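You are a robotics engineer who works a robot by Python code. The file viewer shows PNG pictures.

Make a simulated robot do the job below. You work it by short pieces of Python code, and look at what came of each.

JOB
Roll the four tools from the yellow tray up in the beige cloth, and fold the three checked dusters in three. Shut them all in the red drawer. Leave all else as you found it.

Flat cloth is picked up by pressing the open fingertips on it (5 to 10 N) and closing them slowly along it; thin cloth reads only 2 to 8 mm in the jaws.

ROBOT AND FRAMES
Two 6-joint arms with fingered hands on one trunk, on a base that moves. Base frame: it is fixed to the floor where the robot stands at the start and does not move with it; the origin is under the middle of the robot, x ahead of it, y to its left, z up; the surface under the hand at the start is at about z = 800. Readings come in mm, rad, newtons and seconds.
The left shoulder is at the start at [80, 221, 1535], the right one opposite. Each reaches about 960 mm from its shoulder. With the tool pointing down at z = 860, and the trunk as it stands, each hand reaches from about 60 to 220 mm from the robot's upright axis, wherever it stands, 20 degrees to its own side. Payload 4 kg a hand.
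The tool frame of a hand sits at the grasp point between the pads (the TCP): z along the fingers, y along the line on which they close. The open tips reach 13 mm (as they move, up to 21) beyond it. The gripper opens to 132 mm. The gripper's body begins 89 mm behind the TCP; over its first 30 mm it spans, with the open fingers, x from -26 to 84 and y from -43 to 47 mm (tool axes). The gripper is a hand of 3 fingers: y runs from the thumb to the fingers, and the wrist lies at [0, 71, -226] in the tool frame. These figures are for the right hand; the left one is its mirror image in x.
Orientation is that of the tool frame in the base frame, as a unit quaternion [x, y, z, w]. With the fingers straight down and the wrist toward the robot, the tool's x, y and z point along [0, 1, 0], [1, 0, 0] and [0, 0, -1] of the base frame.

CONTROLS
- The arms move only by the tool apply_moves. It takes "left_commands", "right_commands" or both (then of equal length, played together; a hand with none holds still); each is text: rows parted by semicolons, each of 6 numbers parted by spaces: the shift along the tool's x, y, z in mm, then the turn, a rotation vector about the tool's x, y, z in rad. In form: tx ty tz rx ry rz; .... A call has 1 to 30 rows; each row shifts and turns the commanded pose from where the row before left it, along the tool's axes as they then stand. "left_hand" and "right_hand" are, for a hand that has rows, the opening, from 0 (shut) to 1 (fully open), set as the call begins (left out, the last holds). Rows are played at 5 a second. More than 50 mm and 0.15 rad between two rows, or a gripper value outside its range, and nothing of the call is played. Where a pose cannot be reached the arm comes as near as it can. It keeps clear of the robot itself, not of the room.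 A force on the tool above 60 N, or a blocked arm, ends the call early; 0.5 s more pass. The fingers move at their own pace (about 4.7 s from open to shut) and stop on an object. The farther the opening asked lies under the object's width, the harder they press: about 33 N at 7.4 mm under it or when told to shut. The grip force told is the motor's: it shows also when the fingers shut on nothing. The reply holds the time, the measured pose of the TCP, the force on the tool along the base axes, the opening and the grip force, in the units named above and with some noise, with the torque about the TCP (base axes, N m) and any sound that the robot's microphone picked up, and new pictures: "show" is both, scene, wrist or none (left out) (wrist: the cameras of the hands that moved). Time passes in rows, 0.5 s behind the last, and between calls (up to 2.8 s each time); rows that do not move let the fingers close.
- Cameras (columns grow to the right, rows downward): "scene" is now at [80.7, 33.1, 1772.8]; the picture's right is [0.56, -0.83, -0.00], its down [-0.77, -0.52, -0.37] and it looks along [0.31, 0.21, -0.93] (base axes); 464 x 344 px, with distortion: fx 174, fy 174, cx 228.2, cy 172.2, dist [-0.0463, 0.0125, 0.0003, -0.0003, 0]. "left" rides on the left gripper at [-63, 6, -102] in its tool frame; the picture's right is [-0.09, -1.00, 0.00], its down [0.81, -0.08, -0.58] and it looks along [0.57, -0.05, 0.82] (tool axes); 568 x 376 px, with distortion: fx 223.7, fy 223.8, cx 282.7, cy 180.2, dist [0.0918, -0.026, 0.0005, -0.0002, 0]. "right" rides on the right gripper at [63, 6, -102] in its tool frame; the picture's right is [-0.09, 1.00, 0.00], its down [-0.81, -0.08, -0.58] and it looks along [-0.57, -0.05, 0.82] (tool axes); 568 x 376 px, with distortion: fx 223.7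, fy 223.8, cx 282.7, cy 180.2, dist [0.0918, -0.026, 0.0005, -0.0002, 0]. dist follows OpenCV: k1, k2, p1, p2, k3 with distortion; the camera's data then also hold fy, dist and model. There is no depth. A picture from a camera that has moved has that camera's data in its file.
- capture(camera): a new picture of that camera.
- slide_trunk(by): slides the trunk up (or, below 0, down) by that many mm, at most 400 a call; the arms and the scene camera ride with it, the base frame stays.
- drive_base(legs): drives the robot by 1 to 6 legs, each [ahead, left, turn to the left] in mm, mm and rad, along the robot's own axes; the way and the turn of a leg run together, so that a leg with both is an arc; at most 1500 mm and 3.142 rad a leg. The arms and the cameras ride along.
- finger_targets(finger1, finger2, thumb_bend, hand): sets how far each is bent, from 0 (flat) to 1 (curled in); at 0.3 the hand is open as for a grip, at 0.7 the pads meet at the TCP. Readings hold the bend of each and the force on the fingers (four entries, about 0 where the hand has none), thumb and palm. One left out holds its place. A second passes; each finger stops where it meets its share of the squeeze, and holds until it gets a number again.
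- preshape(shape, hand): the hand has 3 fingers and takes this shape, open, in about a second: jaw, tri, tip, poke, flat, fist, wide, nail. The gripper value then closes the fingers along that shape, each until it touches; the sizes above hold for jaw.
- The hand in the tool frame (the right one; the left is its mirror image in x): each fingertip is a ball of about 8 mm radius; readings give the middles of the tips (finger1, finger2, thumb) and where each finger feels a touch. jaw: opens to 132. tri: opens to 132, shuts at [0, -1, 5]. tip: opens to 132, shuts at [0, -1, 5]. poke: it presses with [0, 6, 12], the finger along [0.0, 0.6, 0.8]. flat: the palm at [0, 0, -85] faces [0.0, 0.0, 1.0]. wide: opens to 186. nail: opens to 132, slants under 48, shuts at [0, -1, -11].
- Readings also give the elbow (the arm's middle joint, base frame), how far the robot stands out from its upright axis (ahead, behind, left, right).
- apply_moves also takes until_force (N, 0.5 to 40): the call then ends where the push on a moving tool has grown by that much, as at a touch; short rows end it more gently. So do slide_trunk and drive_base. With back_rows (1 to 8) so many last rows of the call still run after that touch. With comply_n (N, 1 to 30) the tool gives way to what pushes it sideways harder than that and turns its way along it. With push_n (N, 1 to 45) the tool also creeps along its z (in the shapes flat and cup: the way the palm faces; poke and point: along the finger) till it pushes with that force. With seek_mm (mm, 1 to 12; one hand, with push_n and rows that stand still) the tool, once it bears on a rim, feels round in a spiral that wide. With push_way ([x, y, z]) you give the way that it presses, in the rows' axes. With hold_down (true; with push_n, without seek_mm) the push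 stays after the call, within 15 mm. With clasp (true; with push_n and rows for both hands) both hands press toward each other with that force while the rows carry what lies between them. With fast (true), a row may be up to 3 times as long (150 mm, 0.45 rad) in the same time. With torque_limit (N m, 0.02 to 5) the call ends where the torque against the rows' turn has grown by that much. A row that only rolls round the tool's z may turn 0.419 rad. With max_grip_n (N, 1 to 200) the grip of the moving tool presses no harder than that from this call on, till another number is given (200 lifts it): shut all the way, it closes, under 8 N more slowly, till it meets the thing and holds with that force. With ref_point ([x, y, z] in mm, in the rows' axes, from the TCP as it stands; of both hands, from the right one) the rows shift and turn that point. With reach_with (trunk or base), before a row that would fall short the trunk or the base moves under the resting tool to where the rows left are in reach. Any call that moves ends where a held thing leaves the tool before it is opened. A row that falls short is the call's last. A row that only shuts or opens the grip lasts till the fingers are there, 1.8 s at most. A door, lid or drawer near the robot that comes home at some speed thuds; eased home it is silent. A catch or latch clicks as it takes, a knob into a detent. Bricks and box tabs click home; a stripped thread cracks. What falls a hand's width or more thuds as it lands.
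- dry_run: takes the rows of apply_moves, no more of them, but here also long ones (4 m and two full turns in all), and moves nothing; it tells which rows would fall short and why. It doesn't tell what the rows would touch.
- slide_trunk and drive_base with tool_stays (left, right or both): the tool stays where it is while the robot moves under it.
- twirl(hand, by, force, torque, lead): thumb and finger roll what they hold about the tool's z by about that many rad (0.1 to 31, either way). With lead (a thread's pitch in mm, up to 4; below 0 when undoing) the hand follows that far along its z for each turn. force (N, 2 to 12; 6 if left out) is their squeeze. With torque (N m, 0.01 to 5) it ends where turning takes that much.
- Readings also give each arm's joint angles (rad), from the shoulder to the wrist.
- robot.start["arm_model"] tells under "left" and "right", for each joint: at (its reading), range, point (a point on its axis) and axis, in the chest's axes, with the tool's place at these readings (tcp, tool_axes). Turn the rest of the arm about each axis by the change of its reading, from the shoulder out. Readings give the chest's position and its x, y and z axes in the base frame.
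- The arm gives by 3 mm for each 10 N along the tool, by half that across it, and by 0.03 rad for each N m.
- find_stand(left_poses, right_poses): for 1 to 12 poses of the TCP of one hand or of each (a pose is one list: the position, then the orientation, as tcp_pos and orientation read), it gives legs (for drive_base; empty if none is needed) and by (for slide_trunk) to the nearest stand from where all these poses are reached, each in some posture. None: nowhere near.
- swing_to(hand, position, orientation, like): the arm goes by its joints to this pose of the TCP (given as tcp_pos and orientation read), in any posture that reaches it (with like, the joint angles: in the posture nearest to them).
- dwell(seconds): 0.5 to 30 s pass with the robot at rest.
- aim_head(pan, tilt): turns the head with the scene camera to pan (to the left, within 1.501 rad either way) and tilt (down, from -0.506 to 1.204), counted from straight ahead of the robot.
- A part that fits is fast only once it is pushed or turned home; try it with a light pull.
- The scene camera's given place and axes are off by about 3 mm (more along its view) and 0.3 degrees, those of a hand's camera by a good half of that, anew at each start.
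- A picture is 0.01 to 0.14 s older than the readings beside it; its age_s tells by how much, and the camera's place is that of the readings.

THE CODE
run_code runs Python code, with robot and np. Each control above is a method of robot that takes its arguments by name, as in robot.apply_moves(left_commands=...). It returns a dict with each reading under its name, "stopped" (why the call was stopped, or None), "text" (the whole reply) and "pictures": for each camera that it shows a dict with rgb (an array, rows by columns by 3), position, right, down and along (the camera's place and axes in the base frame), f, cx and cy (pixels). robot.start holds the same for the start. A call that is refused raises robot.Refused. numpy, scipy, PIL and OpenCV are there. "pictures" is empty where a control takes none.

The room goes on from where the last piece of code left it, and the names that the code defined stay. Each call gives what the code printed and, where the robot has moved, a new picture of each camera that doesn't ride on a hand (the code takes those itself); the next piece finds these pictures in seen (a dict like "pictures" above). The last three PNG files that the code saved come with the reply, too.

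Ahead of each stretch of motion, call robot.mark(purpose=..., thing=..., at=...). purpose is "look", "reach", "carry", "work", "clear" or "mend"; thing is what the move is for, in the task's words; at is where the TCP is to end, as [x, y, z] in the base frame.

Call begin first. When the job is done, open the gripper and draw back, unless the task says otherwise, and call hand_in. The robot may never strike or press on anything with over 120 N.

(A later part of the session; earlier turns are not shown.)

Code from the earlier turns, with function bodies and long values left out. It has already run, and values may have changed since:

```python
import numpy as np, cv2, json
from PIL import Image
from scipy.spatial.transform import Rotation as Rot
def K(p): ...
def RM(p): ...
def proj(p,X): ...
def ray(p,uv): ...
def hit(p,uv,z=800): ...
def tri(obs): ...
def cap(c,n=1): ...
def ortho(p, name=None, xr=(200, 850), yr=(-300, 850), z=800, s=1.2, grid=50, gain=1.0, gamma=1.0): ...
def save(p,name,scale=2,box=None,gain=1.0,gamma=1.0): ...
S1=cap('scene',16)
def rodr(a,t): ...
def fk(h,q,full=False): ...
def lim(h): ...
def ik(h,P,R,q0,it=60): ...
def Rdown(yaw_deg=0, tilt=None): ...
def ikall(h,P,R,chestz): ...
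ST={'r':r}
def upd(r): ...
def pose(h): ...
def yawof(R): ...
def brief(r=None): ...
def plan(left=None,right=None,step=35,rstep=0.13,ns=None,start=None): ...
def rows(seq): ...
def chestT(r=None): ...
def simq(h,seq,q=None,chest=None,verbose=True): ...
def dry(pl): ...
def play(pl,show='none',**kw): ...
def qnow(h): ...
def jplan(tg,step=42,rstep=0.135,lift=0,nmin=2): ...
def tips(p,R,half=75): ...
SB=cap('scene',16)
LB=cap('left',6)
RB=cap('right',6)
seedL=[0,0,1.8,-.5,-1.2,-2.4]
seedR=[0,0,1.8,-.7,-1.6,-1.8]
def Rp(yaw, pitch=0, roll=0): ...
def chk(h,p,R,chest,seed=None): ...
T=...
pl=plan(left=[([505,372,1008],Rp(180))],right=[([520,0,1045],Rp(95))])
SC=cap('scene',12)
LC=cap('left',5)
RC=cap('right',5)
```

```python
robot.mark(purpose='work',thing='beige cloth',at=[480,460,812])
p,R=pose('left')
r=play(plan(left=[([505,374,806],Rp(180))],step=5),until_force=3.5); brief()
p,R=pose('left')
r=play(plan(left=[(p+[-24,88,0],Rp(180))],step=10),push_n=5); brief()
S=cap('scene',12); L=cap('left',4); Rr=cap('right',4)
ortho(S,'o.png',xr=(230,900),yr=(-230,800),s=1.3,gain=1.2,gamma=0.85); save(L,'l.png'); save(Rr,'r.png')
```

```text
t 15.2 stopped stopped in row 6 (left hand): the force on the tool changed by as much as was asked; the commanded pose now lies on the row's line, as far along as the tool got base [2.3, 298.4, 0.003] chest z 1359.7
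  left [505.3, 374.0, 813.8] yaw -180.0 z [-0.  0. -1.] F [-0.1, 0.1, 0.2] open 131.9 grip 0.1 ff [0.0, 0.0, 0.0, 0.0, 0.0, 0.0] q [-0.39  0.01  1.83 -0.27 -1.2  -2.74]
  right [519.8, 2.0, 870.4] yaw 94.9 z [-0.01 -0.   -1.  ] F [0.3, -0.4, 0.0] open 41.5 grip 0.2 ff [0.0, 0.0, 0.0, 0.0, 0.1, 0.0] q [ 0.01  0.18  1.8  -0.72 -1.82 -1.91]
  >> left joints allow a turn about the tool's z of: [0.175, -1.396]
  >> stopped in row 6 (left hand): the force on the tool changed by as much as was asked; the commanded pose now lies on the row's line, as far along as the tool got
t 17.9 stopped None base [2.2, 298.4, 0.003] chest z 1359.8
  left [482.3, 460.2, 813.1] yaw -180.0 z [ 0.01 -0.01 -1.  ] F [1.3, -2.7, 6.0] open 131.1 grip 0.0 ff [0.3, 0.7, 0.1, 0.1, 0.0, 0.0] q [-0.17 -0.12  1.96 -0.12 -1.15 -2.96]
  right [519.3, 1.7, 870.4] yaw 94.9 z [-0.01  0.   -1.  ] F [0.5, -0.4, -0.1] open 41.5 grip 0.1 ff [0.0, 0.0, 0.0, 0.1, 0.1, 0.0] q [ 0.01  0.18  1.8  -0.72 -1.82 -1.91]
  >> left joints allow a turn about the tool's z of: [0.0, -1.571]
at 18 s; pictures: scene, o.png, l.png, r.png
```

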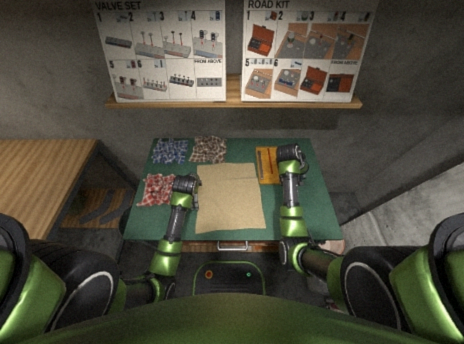

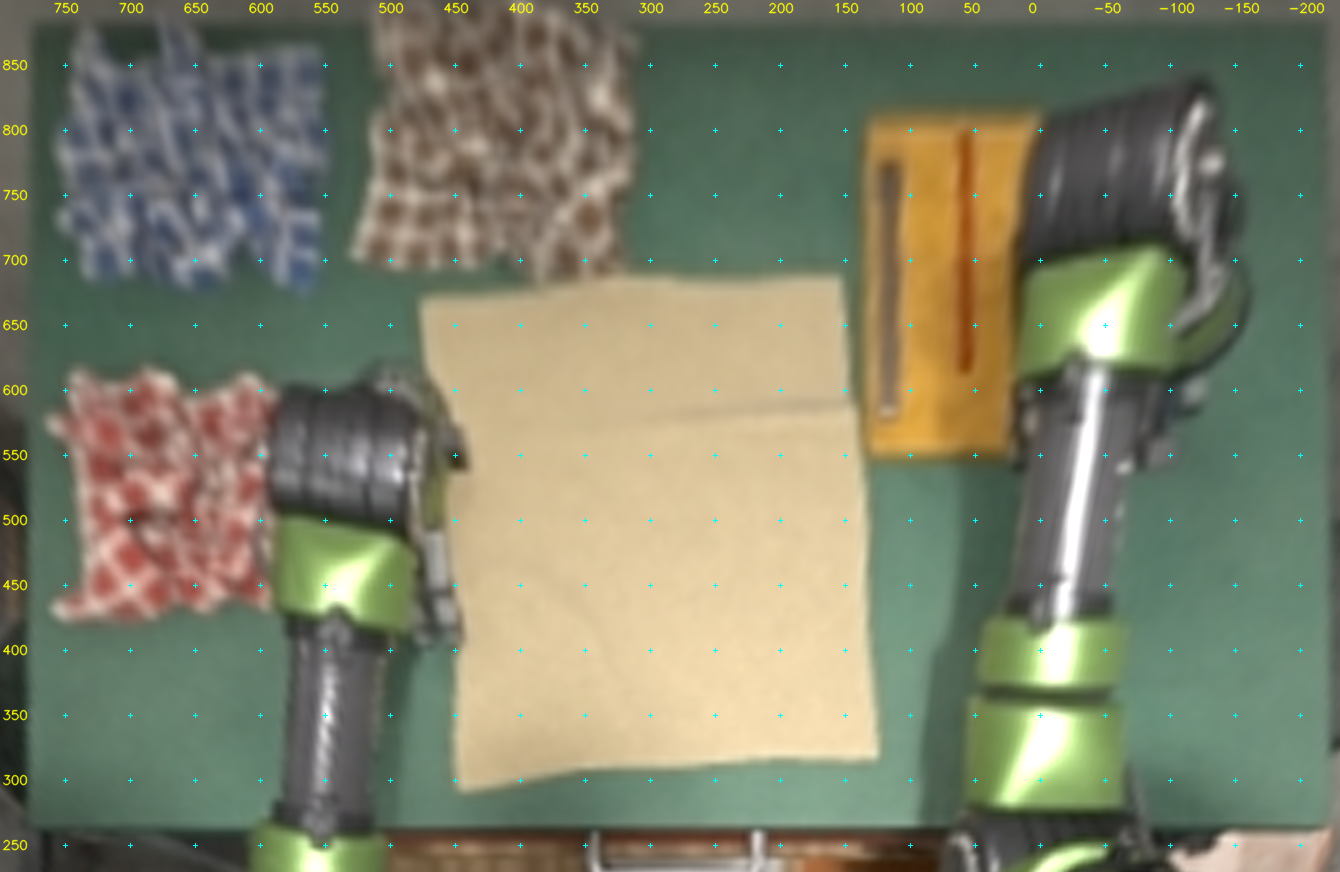

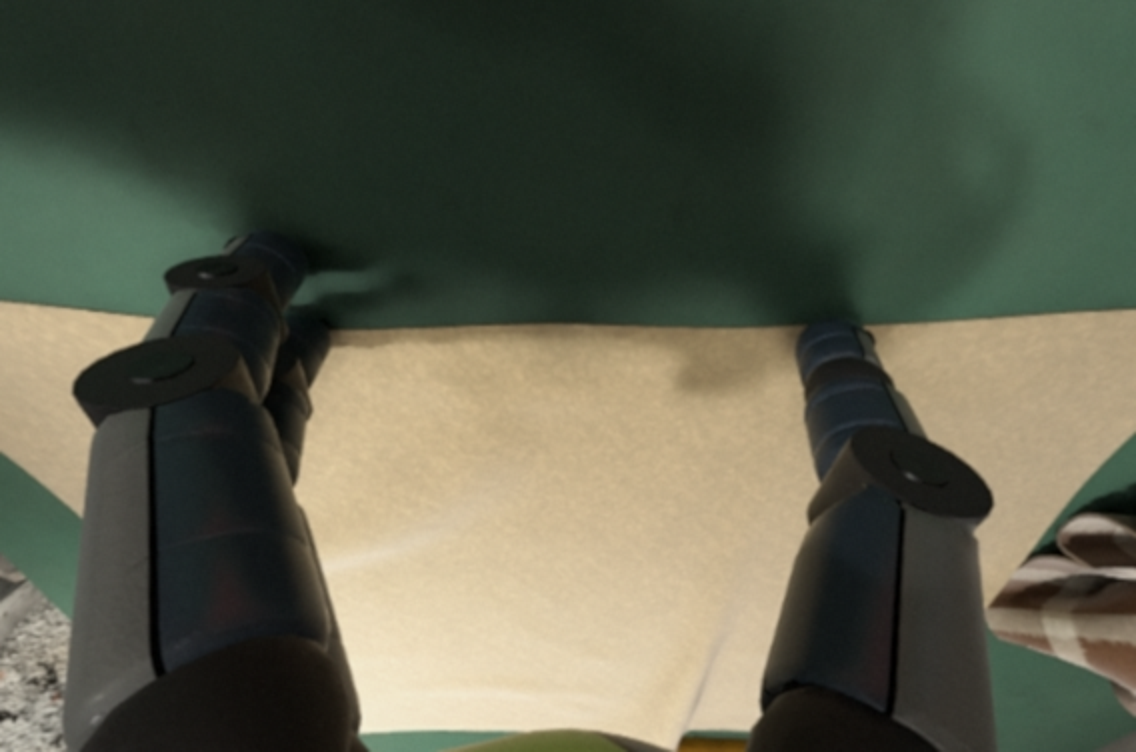

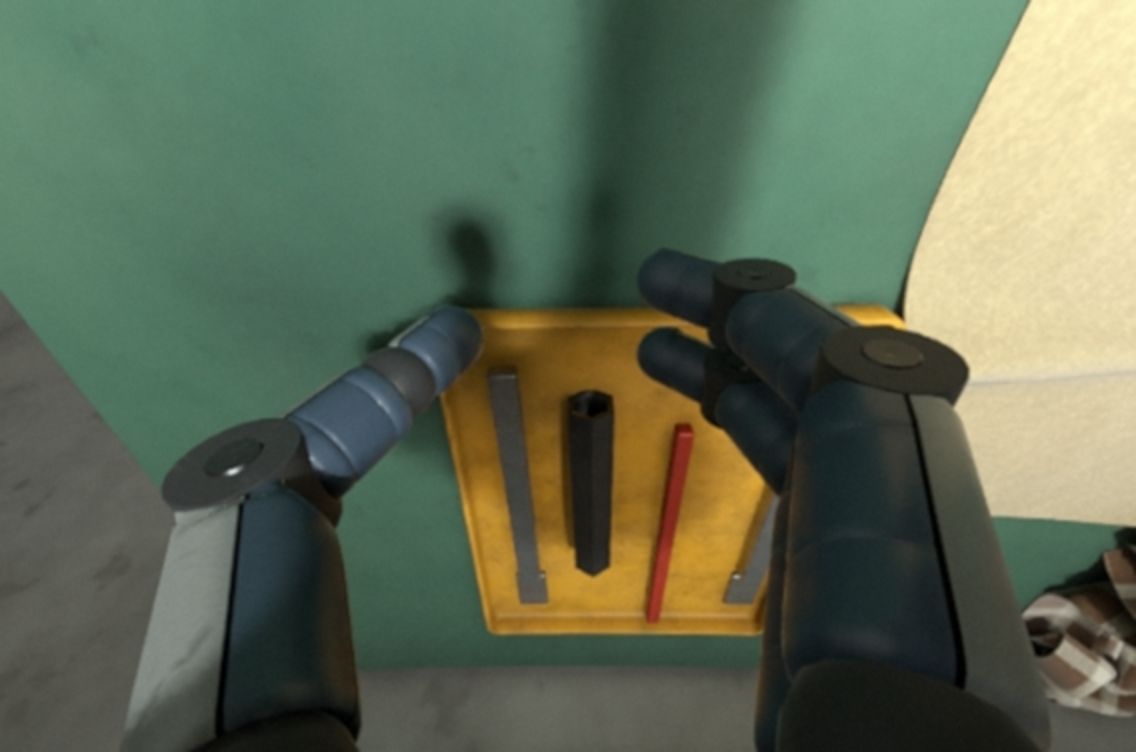

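```python
Rr=cap('right',10)
def crop(p,box,name,s=8,gain=1.3,gamma=0.8,grid=10):
    a=(np.clip(np.asarray(p['rgb'],float)*gain/255,0,1)**gamma*255).astype(np.uint8)
    x0,y0,x1,y1=box
    M=np.array([[1/s,0,x0],[0,1/s,y0]],float)
    im=cv2.warpAffine(a,M,(int((x1-x0)*s),int((y1-y0)*s)),flags=cv2.INTER_CUBIC|cv2.WARP_INVERSE_MAP)
    if grid:
        for u in range(int(np.ceil(x0/grid))*grid,x1,grid):
            cv2.putText(im,str(u),(int((u-x0)*s)-12,12),cv2.FONT_HERSHEY_SIMPLEX,0.4,(255,255,0),1,cv2.LINE_AA)
            for v in range(int(np.ceil(y0/grid))*grid,y1,grid):
                cv2.drawMarker(im,(int((u-x0)*s),int((v-y0)*s)),(0,255,255),cv2.MARKER_CROSS,5,1)
        for v in range(int(np.ceil(y0/grid))*grid,y1,grid):
            cv2.putText(im,str(v),(2,int((v-y0)*s)+4),cv2.FONT_HERSHEY_SIMPLEX,0.4,(255,255,0),1,cv2.LINE_AA)
    Image.fromarray(im).save(name)
crop(Rr,(210,145,400,325),'a.png',6); crop(RB,(150,125,290,265),'b.png',7)
ortho(Rr,'o.png',xr=(530,830),yr=(-80,160),z=808,s=4,grid=20,gain=1.3,gamma=0.8)
```

```text
at 18 s; pictures: a.png, b.png, o.png
```

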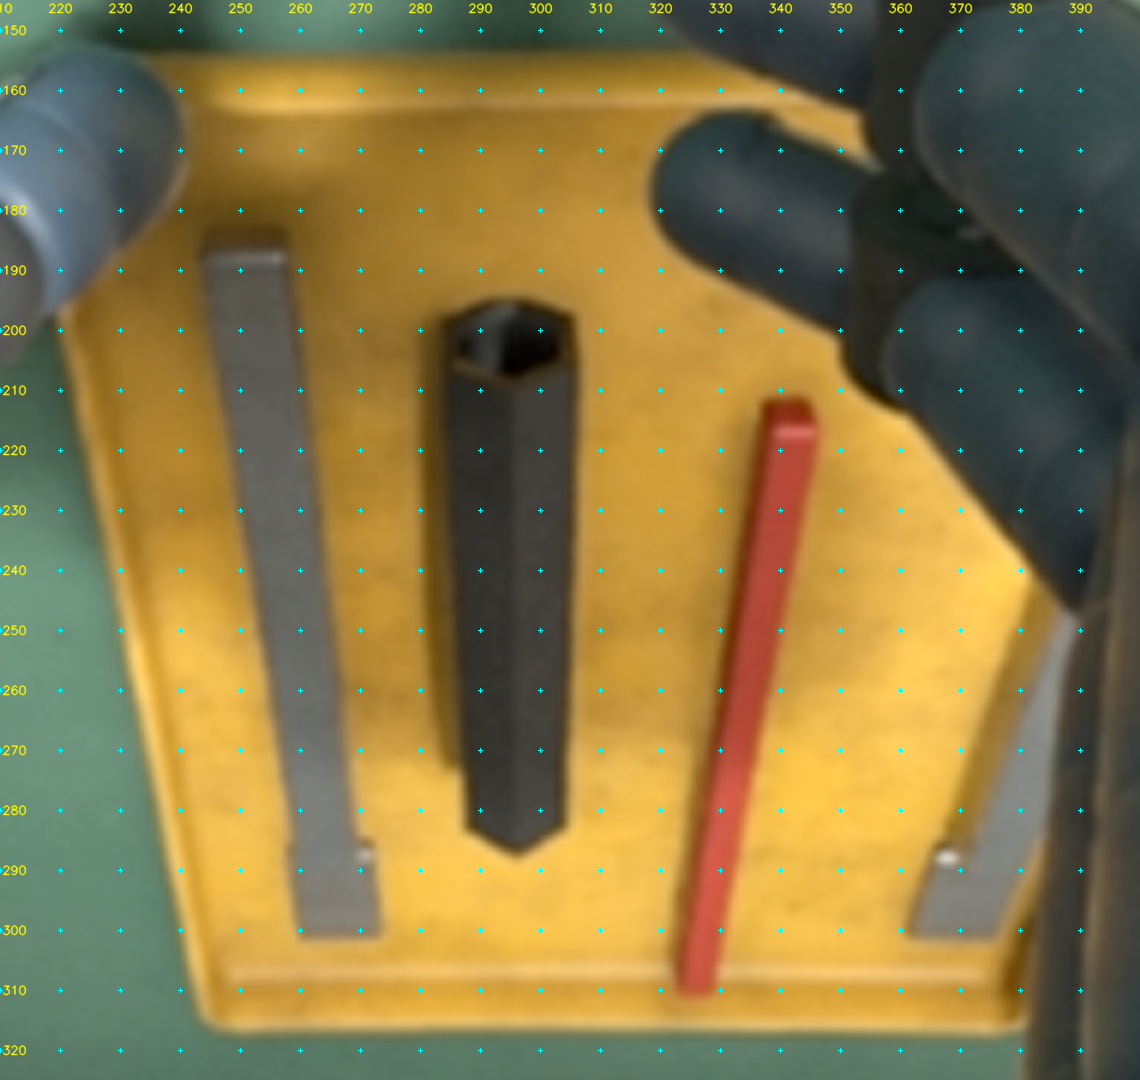

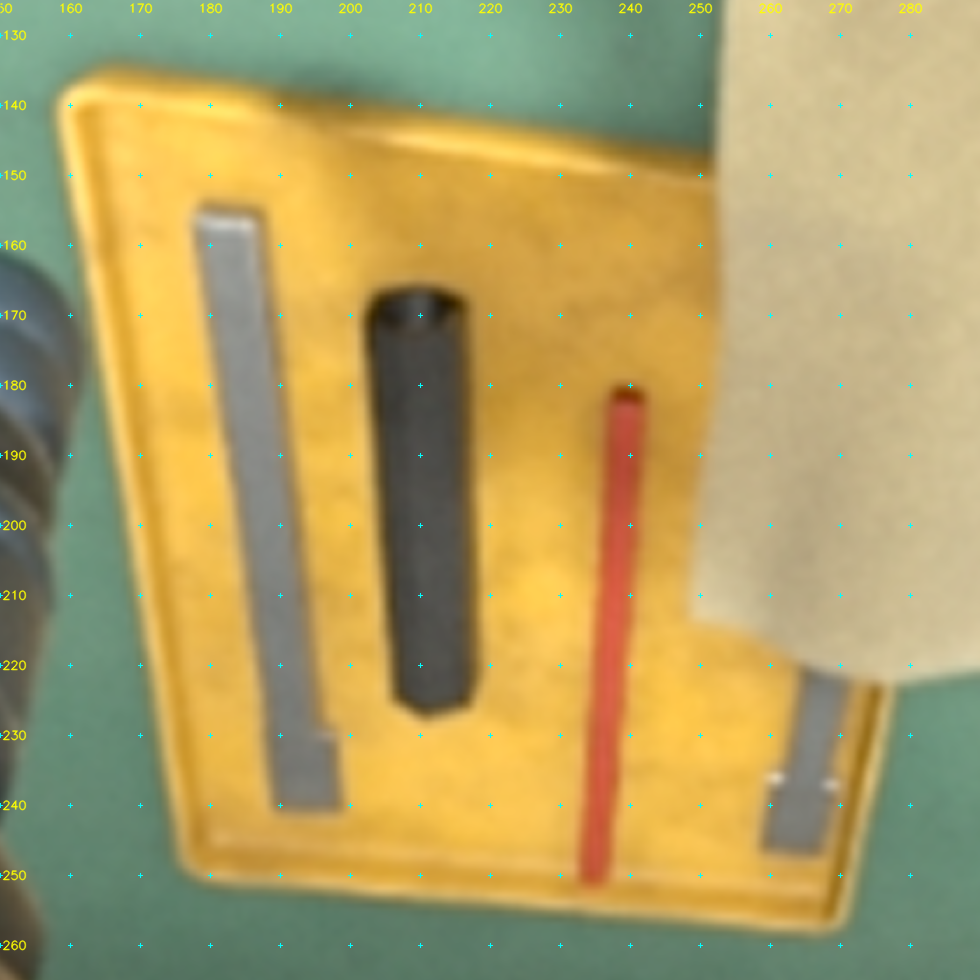

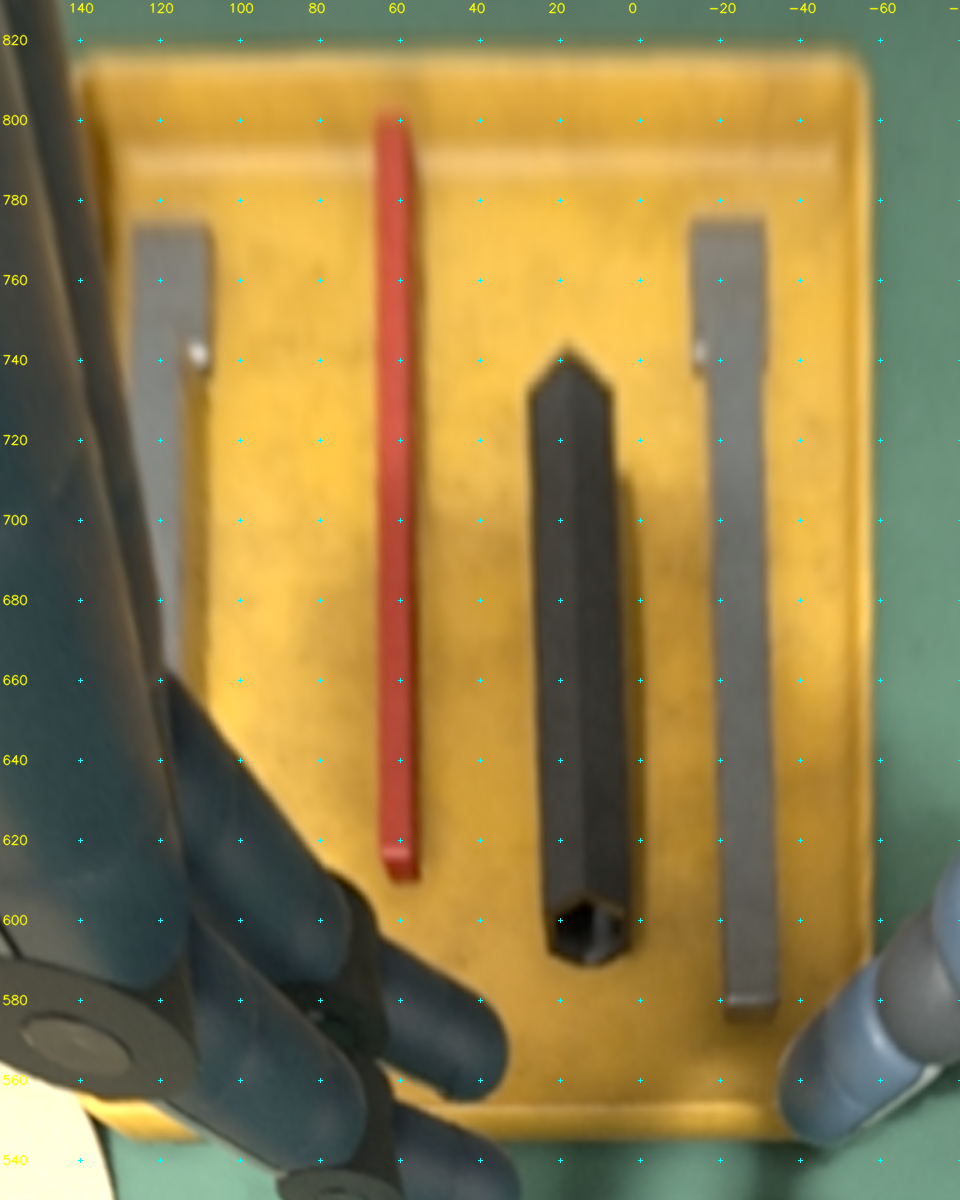

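```python
pts={'barA near top':((250.5,187.8),(182.5,156.7)),'barA far top':((266.5,301.3),(193.8,241)),
'hex near bottom':((295,194.5),(209.5,166)),'hex near top':((295.5,208),(209.7,173)),'hex far top':((296,287.5),(211.3,227.5)),
'red near top':((342.5,216.7),(239.7,182.6)),'red far top':((325.7,311),(234.8,251.5)),'barB far top':((368.5,301.5),(262.8,247)),'barB spot':((367.8,288),(260.7,236)),
'tray far right rim':((245,316),(177,249.5)),'tray far left rim':((380,316),(269.5,257))}
for k,(a,b) in pts.items():
    X,e=tri([(Rr,a),(RB,b)]); print(k,np.round(X,1),np.round(e,1))
print(hit(Rr,[(250.5,183.2),(341,211.3),(295,194.5)],803))
print(hit(Rr,[(250.5,187.8),(266.5,301.3),(342.5,216.7),(325.7,311),(368.5,301.5)],809))
ortho(S,'o.png',xr=(530,830),yr=(-80,180),z=808,s=3,grid=20,gain=1.3,gamma=0.8)
```

```text
barA near top [580.2 -28.  807.8] [0.1 0. ]
barA far top [776.3 -22.  807.3] [0.1 0.1]
hex near bottom [587.1  12.5 810.9] [1.2 0.7]
hex near top [598.3  13.3 815.5] [0. 0.]
hex far top [712.6  16.6 824.8] [0.4 0.3]
red near top [612.7  59.9 811.7] [0.3 0.2]
red far top [792.3  60.7 812. ] [0.2 0.2]
barB far top [773.1 117.1 808.6] [0.1 0. ]
barB spot [738.2 108.9 810.3] [0.1 0.1]
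tray far right rim [794.5 -51.9 816.9] [0.2 0.2]
tray far left rim [793.4 134.  816.5] [0.2 0.2]
[[578.37759514 -28.40077515 803.        ]
 [613.99840869  60.42965558 803.        ]
 [592.09195341  13.32434658 803.        ]]
[[579.23011026 -27.77688035 809.        ]
 [773.24142526 -21.85698198 809.        ]
 [615.66724318  60.81939602 809.        ]
 [798.93544447  61.68324146 809.        ]
 [772.19900066 116.84198973 809.        ]]
at 18 s; pictures: o.png
```

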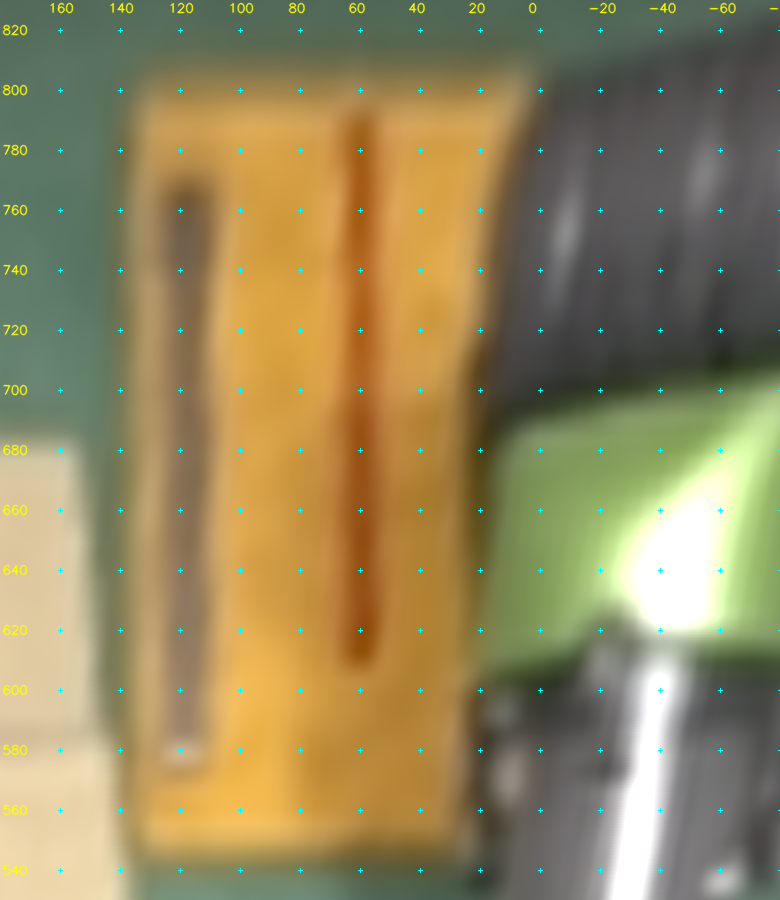

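```python
robot.mark(purpose='reach',thing='steel bar (tool) on the yellow tray',at=[683,-25,815])
r=upd(robot.preshape(shape='nail',hand='right'))
pl=plan(left=[([482,460,850],Rp(183)),([570,500,905],Rp(205))],right=[([580,-8,866],Rp(94)),([683,-25,850],Rp(91.8))],step=30)
for h in pl: simq(h,pl[h])
r=play(pl,right_hand=0.19,left_hand=0.3); brief()
r=upd(robot.dwell(seconds=1.0)) if r['right_opening']>30 else r
brief(); print(r['right_fingertips'],r['right_shape'])
Rr=cap('right',5); L=cap('left',4)
save(Rr,'r.png'); save(L,'l.png')
ortho(Rr,'o.png',xr=(560,800),yr=(-80,160),z=808,s=4,grid=20,gain=1.3,gamma=0.8)
```

```text
left rows 7 worst err 0.3 min margin 0.04 end q [-0.11  0.2   1.87 -0.34 -1.46 -2.66]
right rows 7 worst err 0.0 min margin 0.19 end q [ 0.05  0.65  1.   -0.7  -1.58 -1.69]
t 21.6 stopped None base [2.3, 298.4, 0.003] chest z 1359.8
  left [569.1, 500.5, 902.8] yaw -154.9 z [ 0.  0. -1.] F [-0.3, 0.0, -0.4] open 39.1 grip 0.1 ff [0.0, 0.1, 0.0, 0.1, 0.0, 0.1] q [-0.11  0.18  1.89 -0.35 -1.46 -2.66]
  right [684.0, -24.7, 850.6] yaw 91.7 z [ 0.  0. -1.] F [0.0, 0.1, -0.2] open 25.5 grip 0.0 ff [0.0, 0.0, 0.0, 0.0, 0.0, 0.1] q [ 0.05  0.64  1.03 -0.69 -1.59 -1.69]
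  >> left joints allow a turn about the tool's z of: [0.349, -1.047]
  >> right joints allow a turn about the tool's z of: [0.873, -1.222]
t 21.6 stopped None base [2.3, 298.4, 0.003] chest z 1359.8
  left [569.1, 500.5, 902.8] yaw -154.9 z [ 0.  0. -1.] F [-0.3, 0.0, -0.4] open 39.1 grip 0.1 ff [0.0, 0.1, 0.0, 0.1, 0.0, 0.1] q [-0.11  0.18  1.89 -0.35 -1.46 -2.66]
  right [684.0, -24.7, 850.6] yaw 91.7 z [ 0.  0. -1.] F [0.0, 0.1, -0.2] open 25.5 grip 0.0 ff [0.0, 0.0, 0.0, 0.0, 0.0, 0.1] q [ 0.05  0.64  1.03 -0.69 -1.59 -1.69]
  >> left joints allow a turn about the tool's z of: [0.349, -1.047]
  >> right joints allow a turn about the tool's z of: [0.873, -1.222]
[[12.1, 20.9, -10.8], [-12.3, 20.7, -11.2], [-0.1, -21.7, -12.6]] nail
at 22 s; pictures: scene, r.png, l.png, o.png
```

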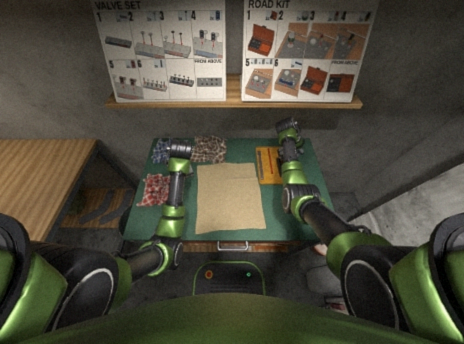

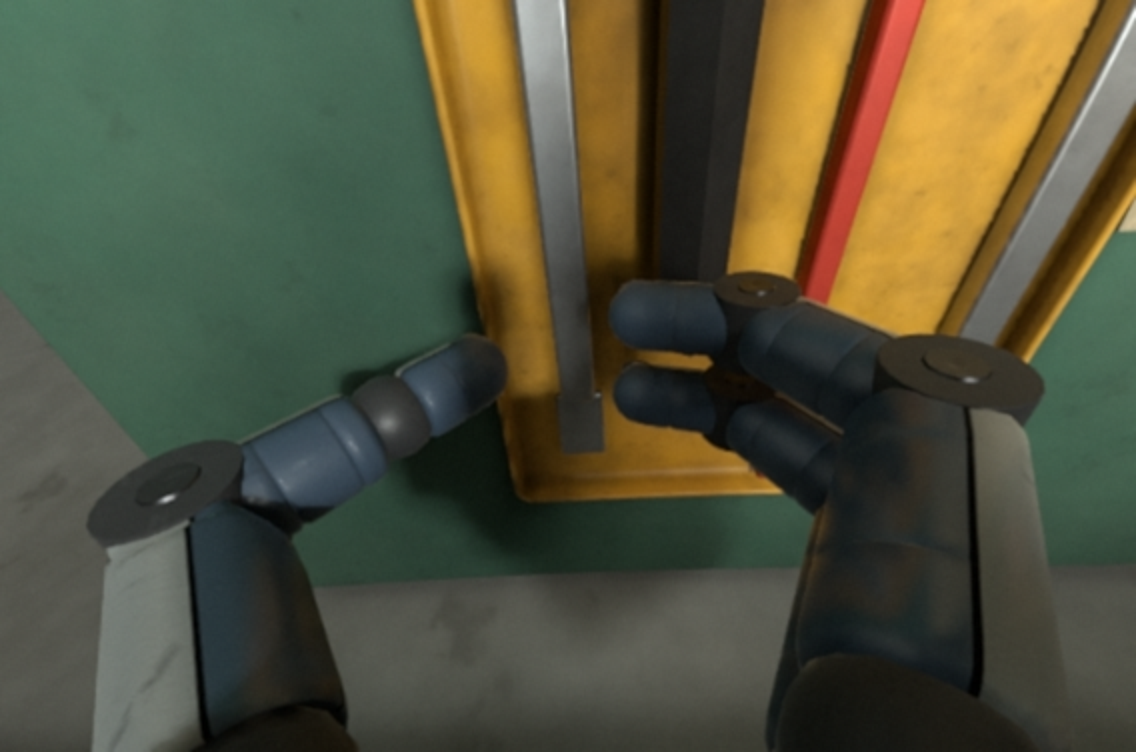

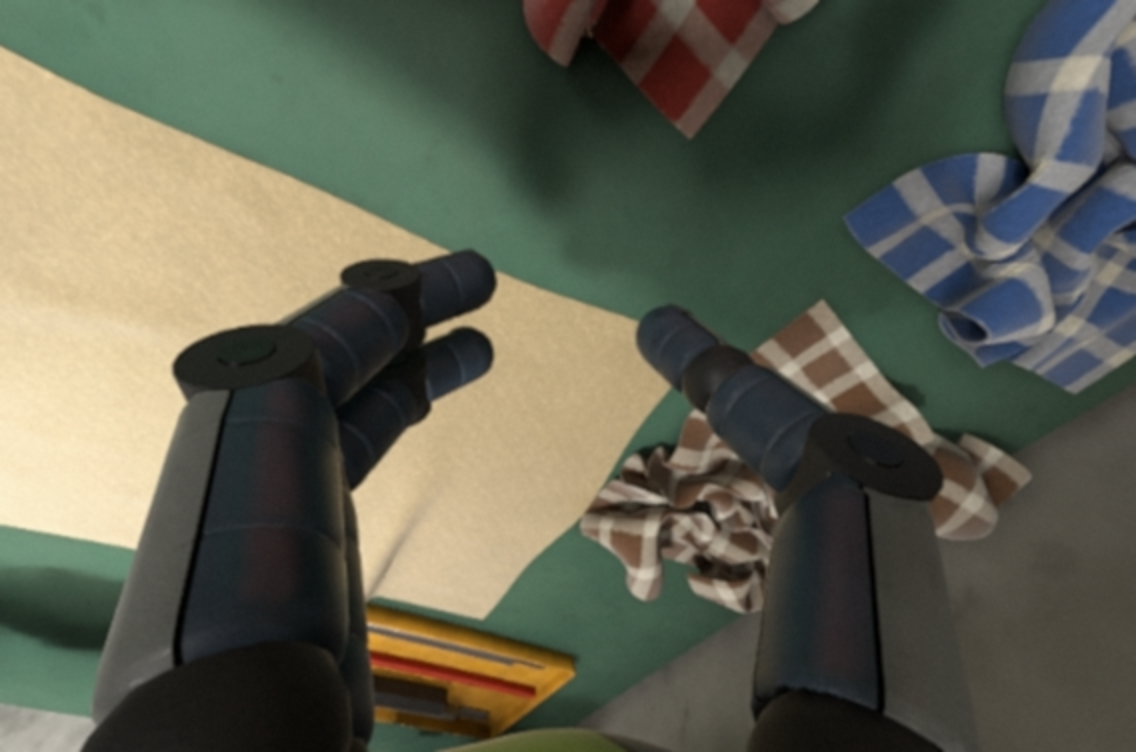

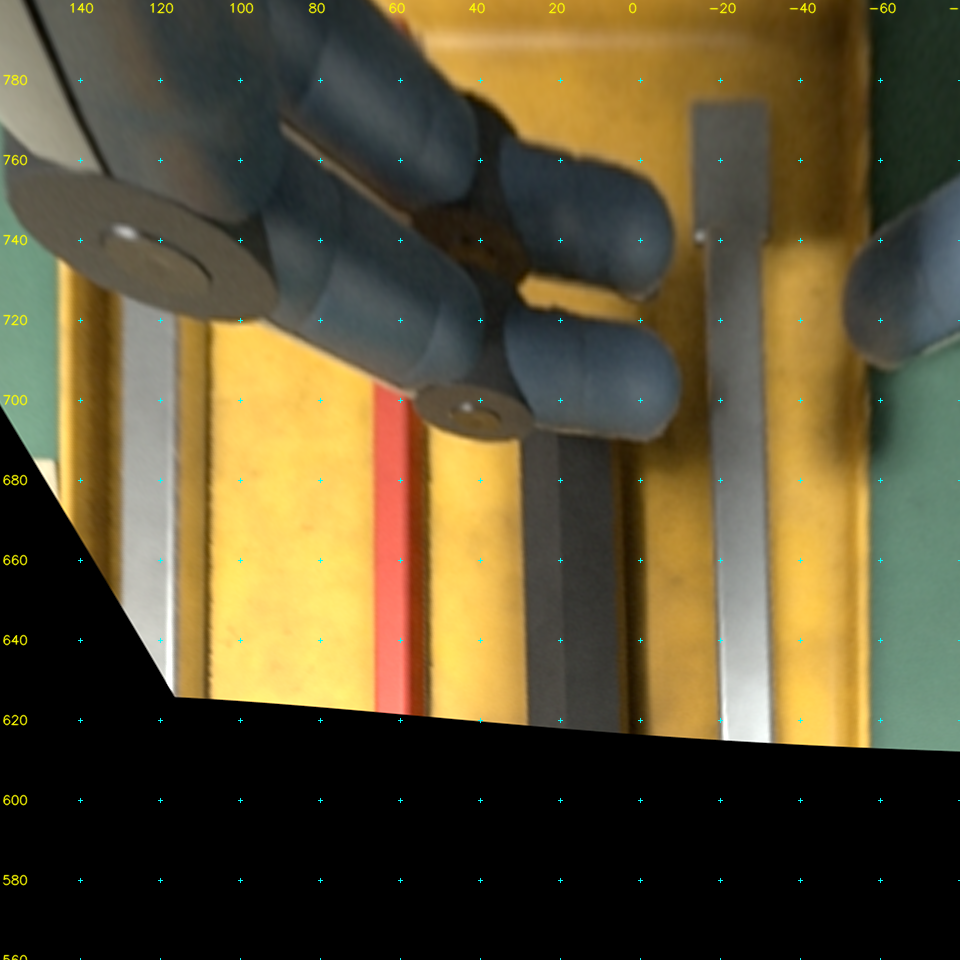

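```python
def toolcam(h):
    s=1 if h=='right' else -1
    p,R=pose(h); c=cap(h); 
    return dict(c,position=R.T@(c['position']-p),right=R.T@c['right'],down=R.T@c['down'],along=R.T@c['along'])
TC={h:toolcam(h) for h in ('left','right')}
def hitx(c,uv,x):
    d=ray(c,uv); o=c['position']; return o+d*((x-o[0])/d[:,0])[:,None]
print('nail 25: DIP,PIP',hitx(TC['right'],[(378.5,144),(479,183)],22),'thumb',hitx(TC['right'],[(195,208)],0),hitx(TC['right'],[(84,242)],11))
print('jaw 41: DIP,PIP',hitx(TC['right'],[(377.5,136.5),(446,176)],22),'thumb',hitx(TC['right'],[(200,188)],0),hitx(TC['right'],[(117,229)],11))
print('jaw 132: DIP,PIP',hitx(TC['right'],[(455,136),(484,183)],22),'thumb',hitx(TC['right'],[(95,237)],11))
print(ST['r']['left_fingertips'],ST['r']['right_bend'],ST['r']['left_bend'])
print(proj(TC['right'],[[12.1,20.9,-10.8],[-0.1,-21.7,-12.6]])*2)
```

```text
nail 25: DIP,PIP [[ 22.          37.46391104 -25.80580684]
 [ 22.          53.33542423 -52.25921037]] thumb [[  0.         -37.8875741  -28.60945832]] [[ 11.         -60.11483094 -53.35861467]]
jaw 41: DIP,PIP [[ 22.          39.16492948 -19.59027463]
 [ 22.          47.76604992 -48.23501331]] thumb [[  0.         -40.23073467 -14.04435084]] [[ 11.         -52.9200746  -48.90177612]]
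jaw 132: DIP,PIP [[ 22.          63.4494658  -25.10031762]
 [ 22.          54.40571987 -52.39361518]] thumb [[ 11.         -58.00124182 -51.64274933]]
[[-11.5, 27.4, 5.3], [11.8, 28.1, 4.9], [0.5, -28.6, 3.9]] [0.68, 0.68, 0.48] [0.58, 0.58, 0.58]
[[651.41702378 305.09970439]
 [476.99167095 367.01298868]]
at 22 s; pictures: none, as the robot has not moved
```

```python
robot.mark(purpose='reach',thing='black box spanner (tool)',at=[652,15,819])
r=upd(robot.preshape(shape='jaw',hand='right'))
pl=plan(right=[([653,15.5,852],Rp(91.6))],ns=[12])
r=play(pl,right_hand=0.27); brief()
Rr=cap('right',4)
ortho(Rr,'o.png',xr=(560,800),yr=(-80,160),z=820,s=4,grid=20,gain=1.3,gamma=0.8)
```

```text
t 25.3 stopped None base [2.3, 298.4, 0.003] chest z 1359.8
  left [569.2, 500.6, 902.6] yaw -154.9 z [ 0.  0. -1.] F [0.0, 0.1, 0.1] open 39.1 grip 0.1 ff [0.0, 0.0, 0.0, 0.0, 0.0, 0.0] q [-0.11  0.18  1.89 -0.35 -1.46 -2.66]
  right [653.0, 15.1, 852.2] yaw 91.7 z [ 0.   -0.01 -1.  ] F [0.1, -0.2, 0.2] open 36.8 grip 0.0 ff [0.0, 0.0, 0.0, 0.0, 0.0, 0.1] q [-0.02  0.54  1.21 -0.71 -1.7  -1.69]
  >> right joints allow a turn about the tool's z of: [0.524, -1.222]
at 25 s; pictures: scene, o.png
```

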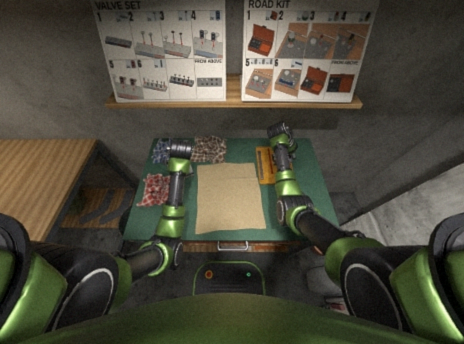

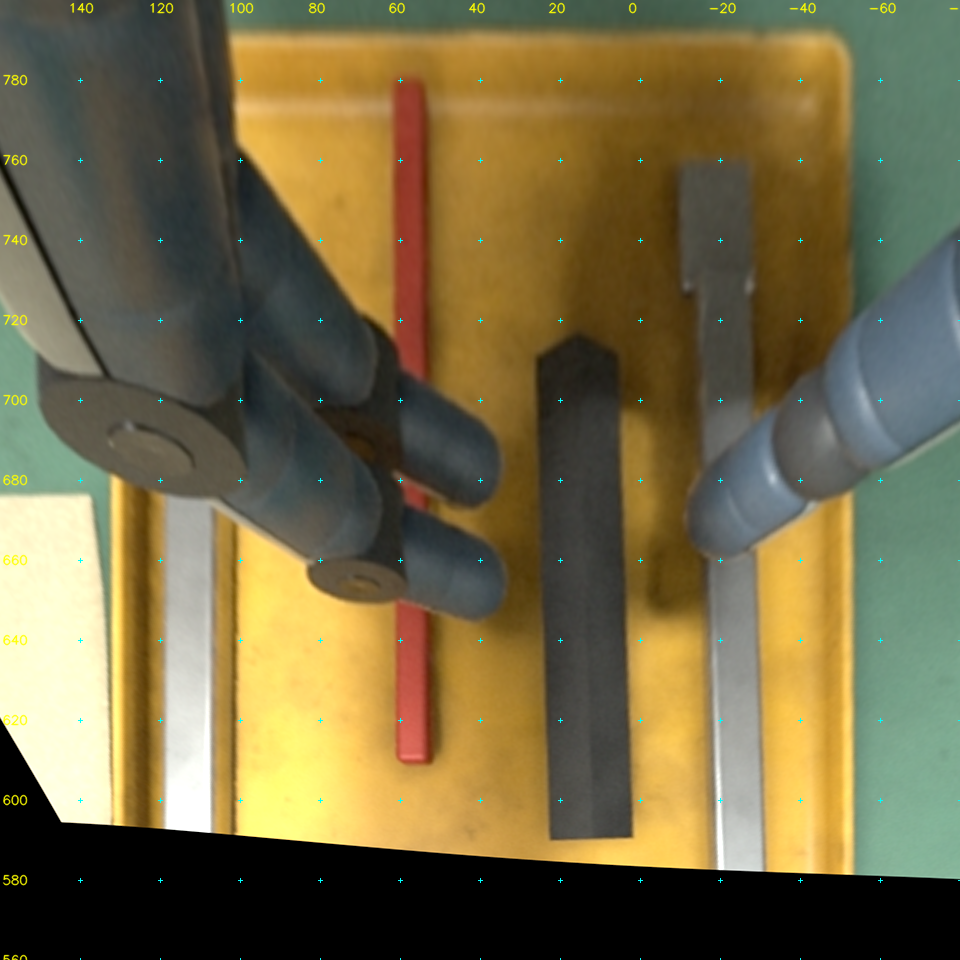

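```python
def still(h,n): 
    hs=[h] if isinstance(h,str) else h
    return {k:[pose(k)]*(n+1) for k in hs}
r=play(plan(right=[([652,14.3,820],Rp(91.6))],step=12)); 
r=play(still('right',3),right_hand=0.0,max_grip_n=12); brief()
if r['right_opening']>14:
    robot.mark(purpose='carry',thing='black box spanner (tool)',at=[537,304,818])
    pl=plan(right=[([650,16,845],Rp(92)),([630,70,862],Rp(110)),([555,260,860],Rp(172)),([537,304,835],Rp(184))],step=[14,30,35,25])
    simq('right',pl['right'])
    r=play(pl); brief()
    Rr=cap('right',3); L=cap('left',3); save(Rr,'r.png'); save(L,'l.png')
```

```text
t 28.1 stopped None base [2.3, 298.4, 0.003] chest z 1359.7
  left [569.3, 500.5, 902.6] yaw -154.9 z [ 0.  0. -1.] F [-0.2, 0.2, -0.4] open 39.1 grip 0.1 ff [0.0, 0.1, 0.0, 0.1, 0.0, 0.0] q [-0.11  0.18  1.89 -0.35 -1.46 -2.66]
  right [651.7, 14.7, 819.6] yaw 91.7 z [-0.  0. -1.] F [-0.1, -0.3, 0.3] open 21.2 grip 12.2 ff [5.4, 5.5, 0.0, 0.0, 10.8, 0.1] q [-0.01  0.53  1.13 -0.7  -1.62 -1.64]
  >> right joints allow a turn about the tool's z of: [1.047, -1.222]
right rows 17 worst err 0.3 min margin 0.32 end q [-0.52  0.19  1.68 -0.3  -1.23 -2.68]
t 32.1 stopped None base [2.3, 298.4, 0.003] chest z 1359.8
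  left [569.3, 501.1, 902.5] yaw -154.9 z [ 0.  0. -1.] F [-0.1, 0.4, -0.3] open 39.1 grip 0.0 ff [0.0, 0.1, 0.1, 0.0, 0.0, 0.0] q [-0.11  0.19  1.88 -0.35 -1.46 -2.66]
  right [537.5, 304.8, 835.2] yaw -176.2 z [-0. -0. -1.] F [-0.2, -0.2, -1.0] open 22.0 grip 12.1 ff [5.1, 5.2, 0.0, 0.0, 10.3, 0.0] q [-0.53  0.19  1.68 -0.31 -1.24 -2.68]
  >> right joints allow a turn about the tool's z of: [1.396, -0.175]
at 32 s; pictures: scene, r.png, l.png
```

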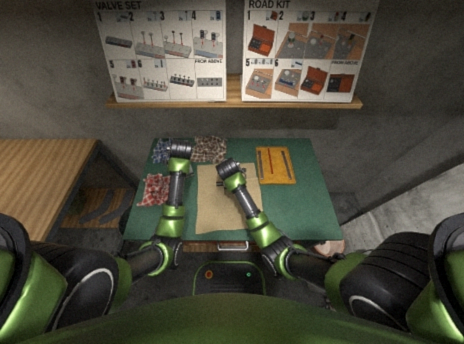

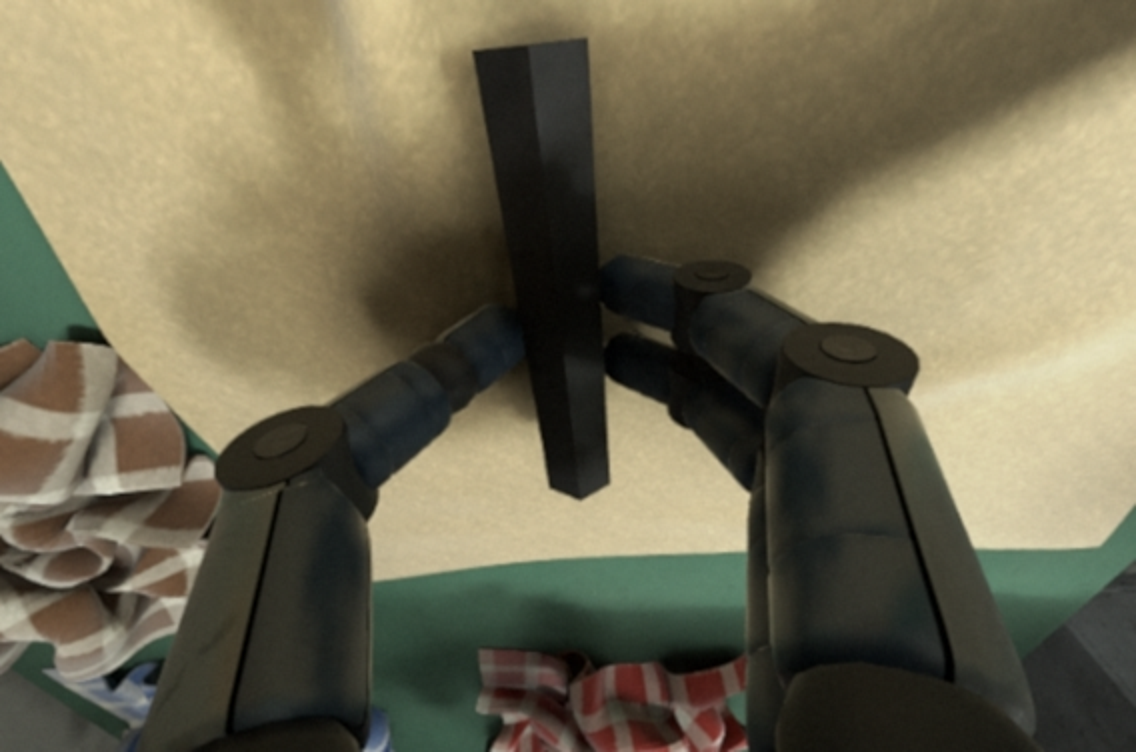

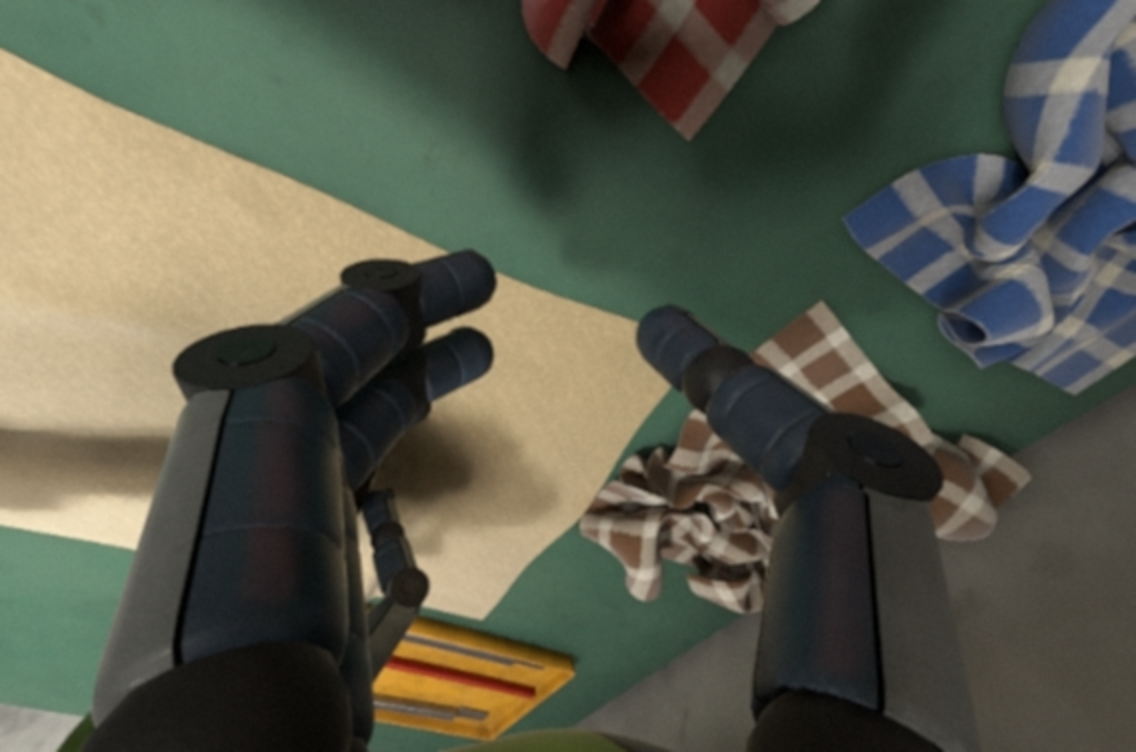

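```python
r=play(plan(right=[([539,305,814],Rp(184))],step=5),until_force=3); brief()
robot.mark(purpose='clear',thing='black box spanner (tool)',at=[539,305,850])
r=play(still('right',2),right_hand=0.24)
robot.mark(purpose='reach',thing='steel bar (tool) on the yellow tray',at=[683,-24.5,816])
pl=plan(right=[([540,303,850],Rp(184)),([560,250,862],Rp(168)),([660,10,860],Rp(100)),([683,-24.5,840],Rp(91.8))],step=[18,35,38,25])
r=play(pl,right_hand=0.22); brief()
Rr=cap('right',3); S=cap('scene',6)
ortho(Rr,'o.png',xr=(600,800),yr=(-80,160),z=810,s=4,grid=20,gain=1.3,gamma=0.8)
ortho(S,'o2.png',xr=(230,900),yr=(-230,800),s=1.1,gain=1.2,gamma=0.85)
```

```text
t 33.6 stopped None base [2.3, 298.4, 0.003] chest z 1359.8
  left [569.0, 501.0, 902.6] yaw -154.9 z [ 0.  0. -1.] F [0.0, 0.3, 0.0] open 39.1 grip 0.0 ff [0.0, 0.0, 0.0, 0.1, 0.0, 0.1] q [-0.11  0.19  1.88 -0.35 -1.45 -2.66]
  right [538.9, 304.9, 815.5] yaw -175.8 z [-0.    0.01 -1.  ] F [0.2, 0.1, 1.6] open 22.0 grip 11.8 ff [5.7, 5.6, 0.0, 0.0, 11.4, 0.0] q [-0.52  0.18  1.63 -0.3  -1.18 -2.67]
  >> right joints allow a turn about the tool's z of: [1.571, -0.175]
t 35.7 stopped stopped in row 3 (right hand): the held thing left the tool; the commanded pose is now the measured one base [2.2, 298.4, 0.003] chest z 1359.7
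  left [569.3, 500.9, 902.5] yaw -154.9 z [ 0.  0. -1.] F [-0.3, 0.1, -0.2] open 39.1 grip 0.1 ff [0.0, 0.0, 0.0, 0.0, 0.1, 0.1] q [-0.11  0.19  1.88 -0.35 -1.46 -2.66]
  right [542.8, 293.6, 850.9] yaw -179.2 z [ 0. -0. -1.] F [-0.3, 0.7, -0.1] open 28.7 grip 0.0 ff [0.0, 0.0, 0.0, 0.0, 0.0, 0.0] q [-0.51  0.19  1.72 -0.32 -1.28 -2.66]
  >> right joints allow a turn about the tool's z of: [1.396, -0.175]
  >> stopped in row 3 (right hand): the held thing left the tool; the commanded pose is now the measured one
at 36 s; pictures: scene, o.png, o2.png
```

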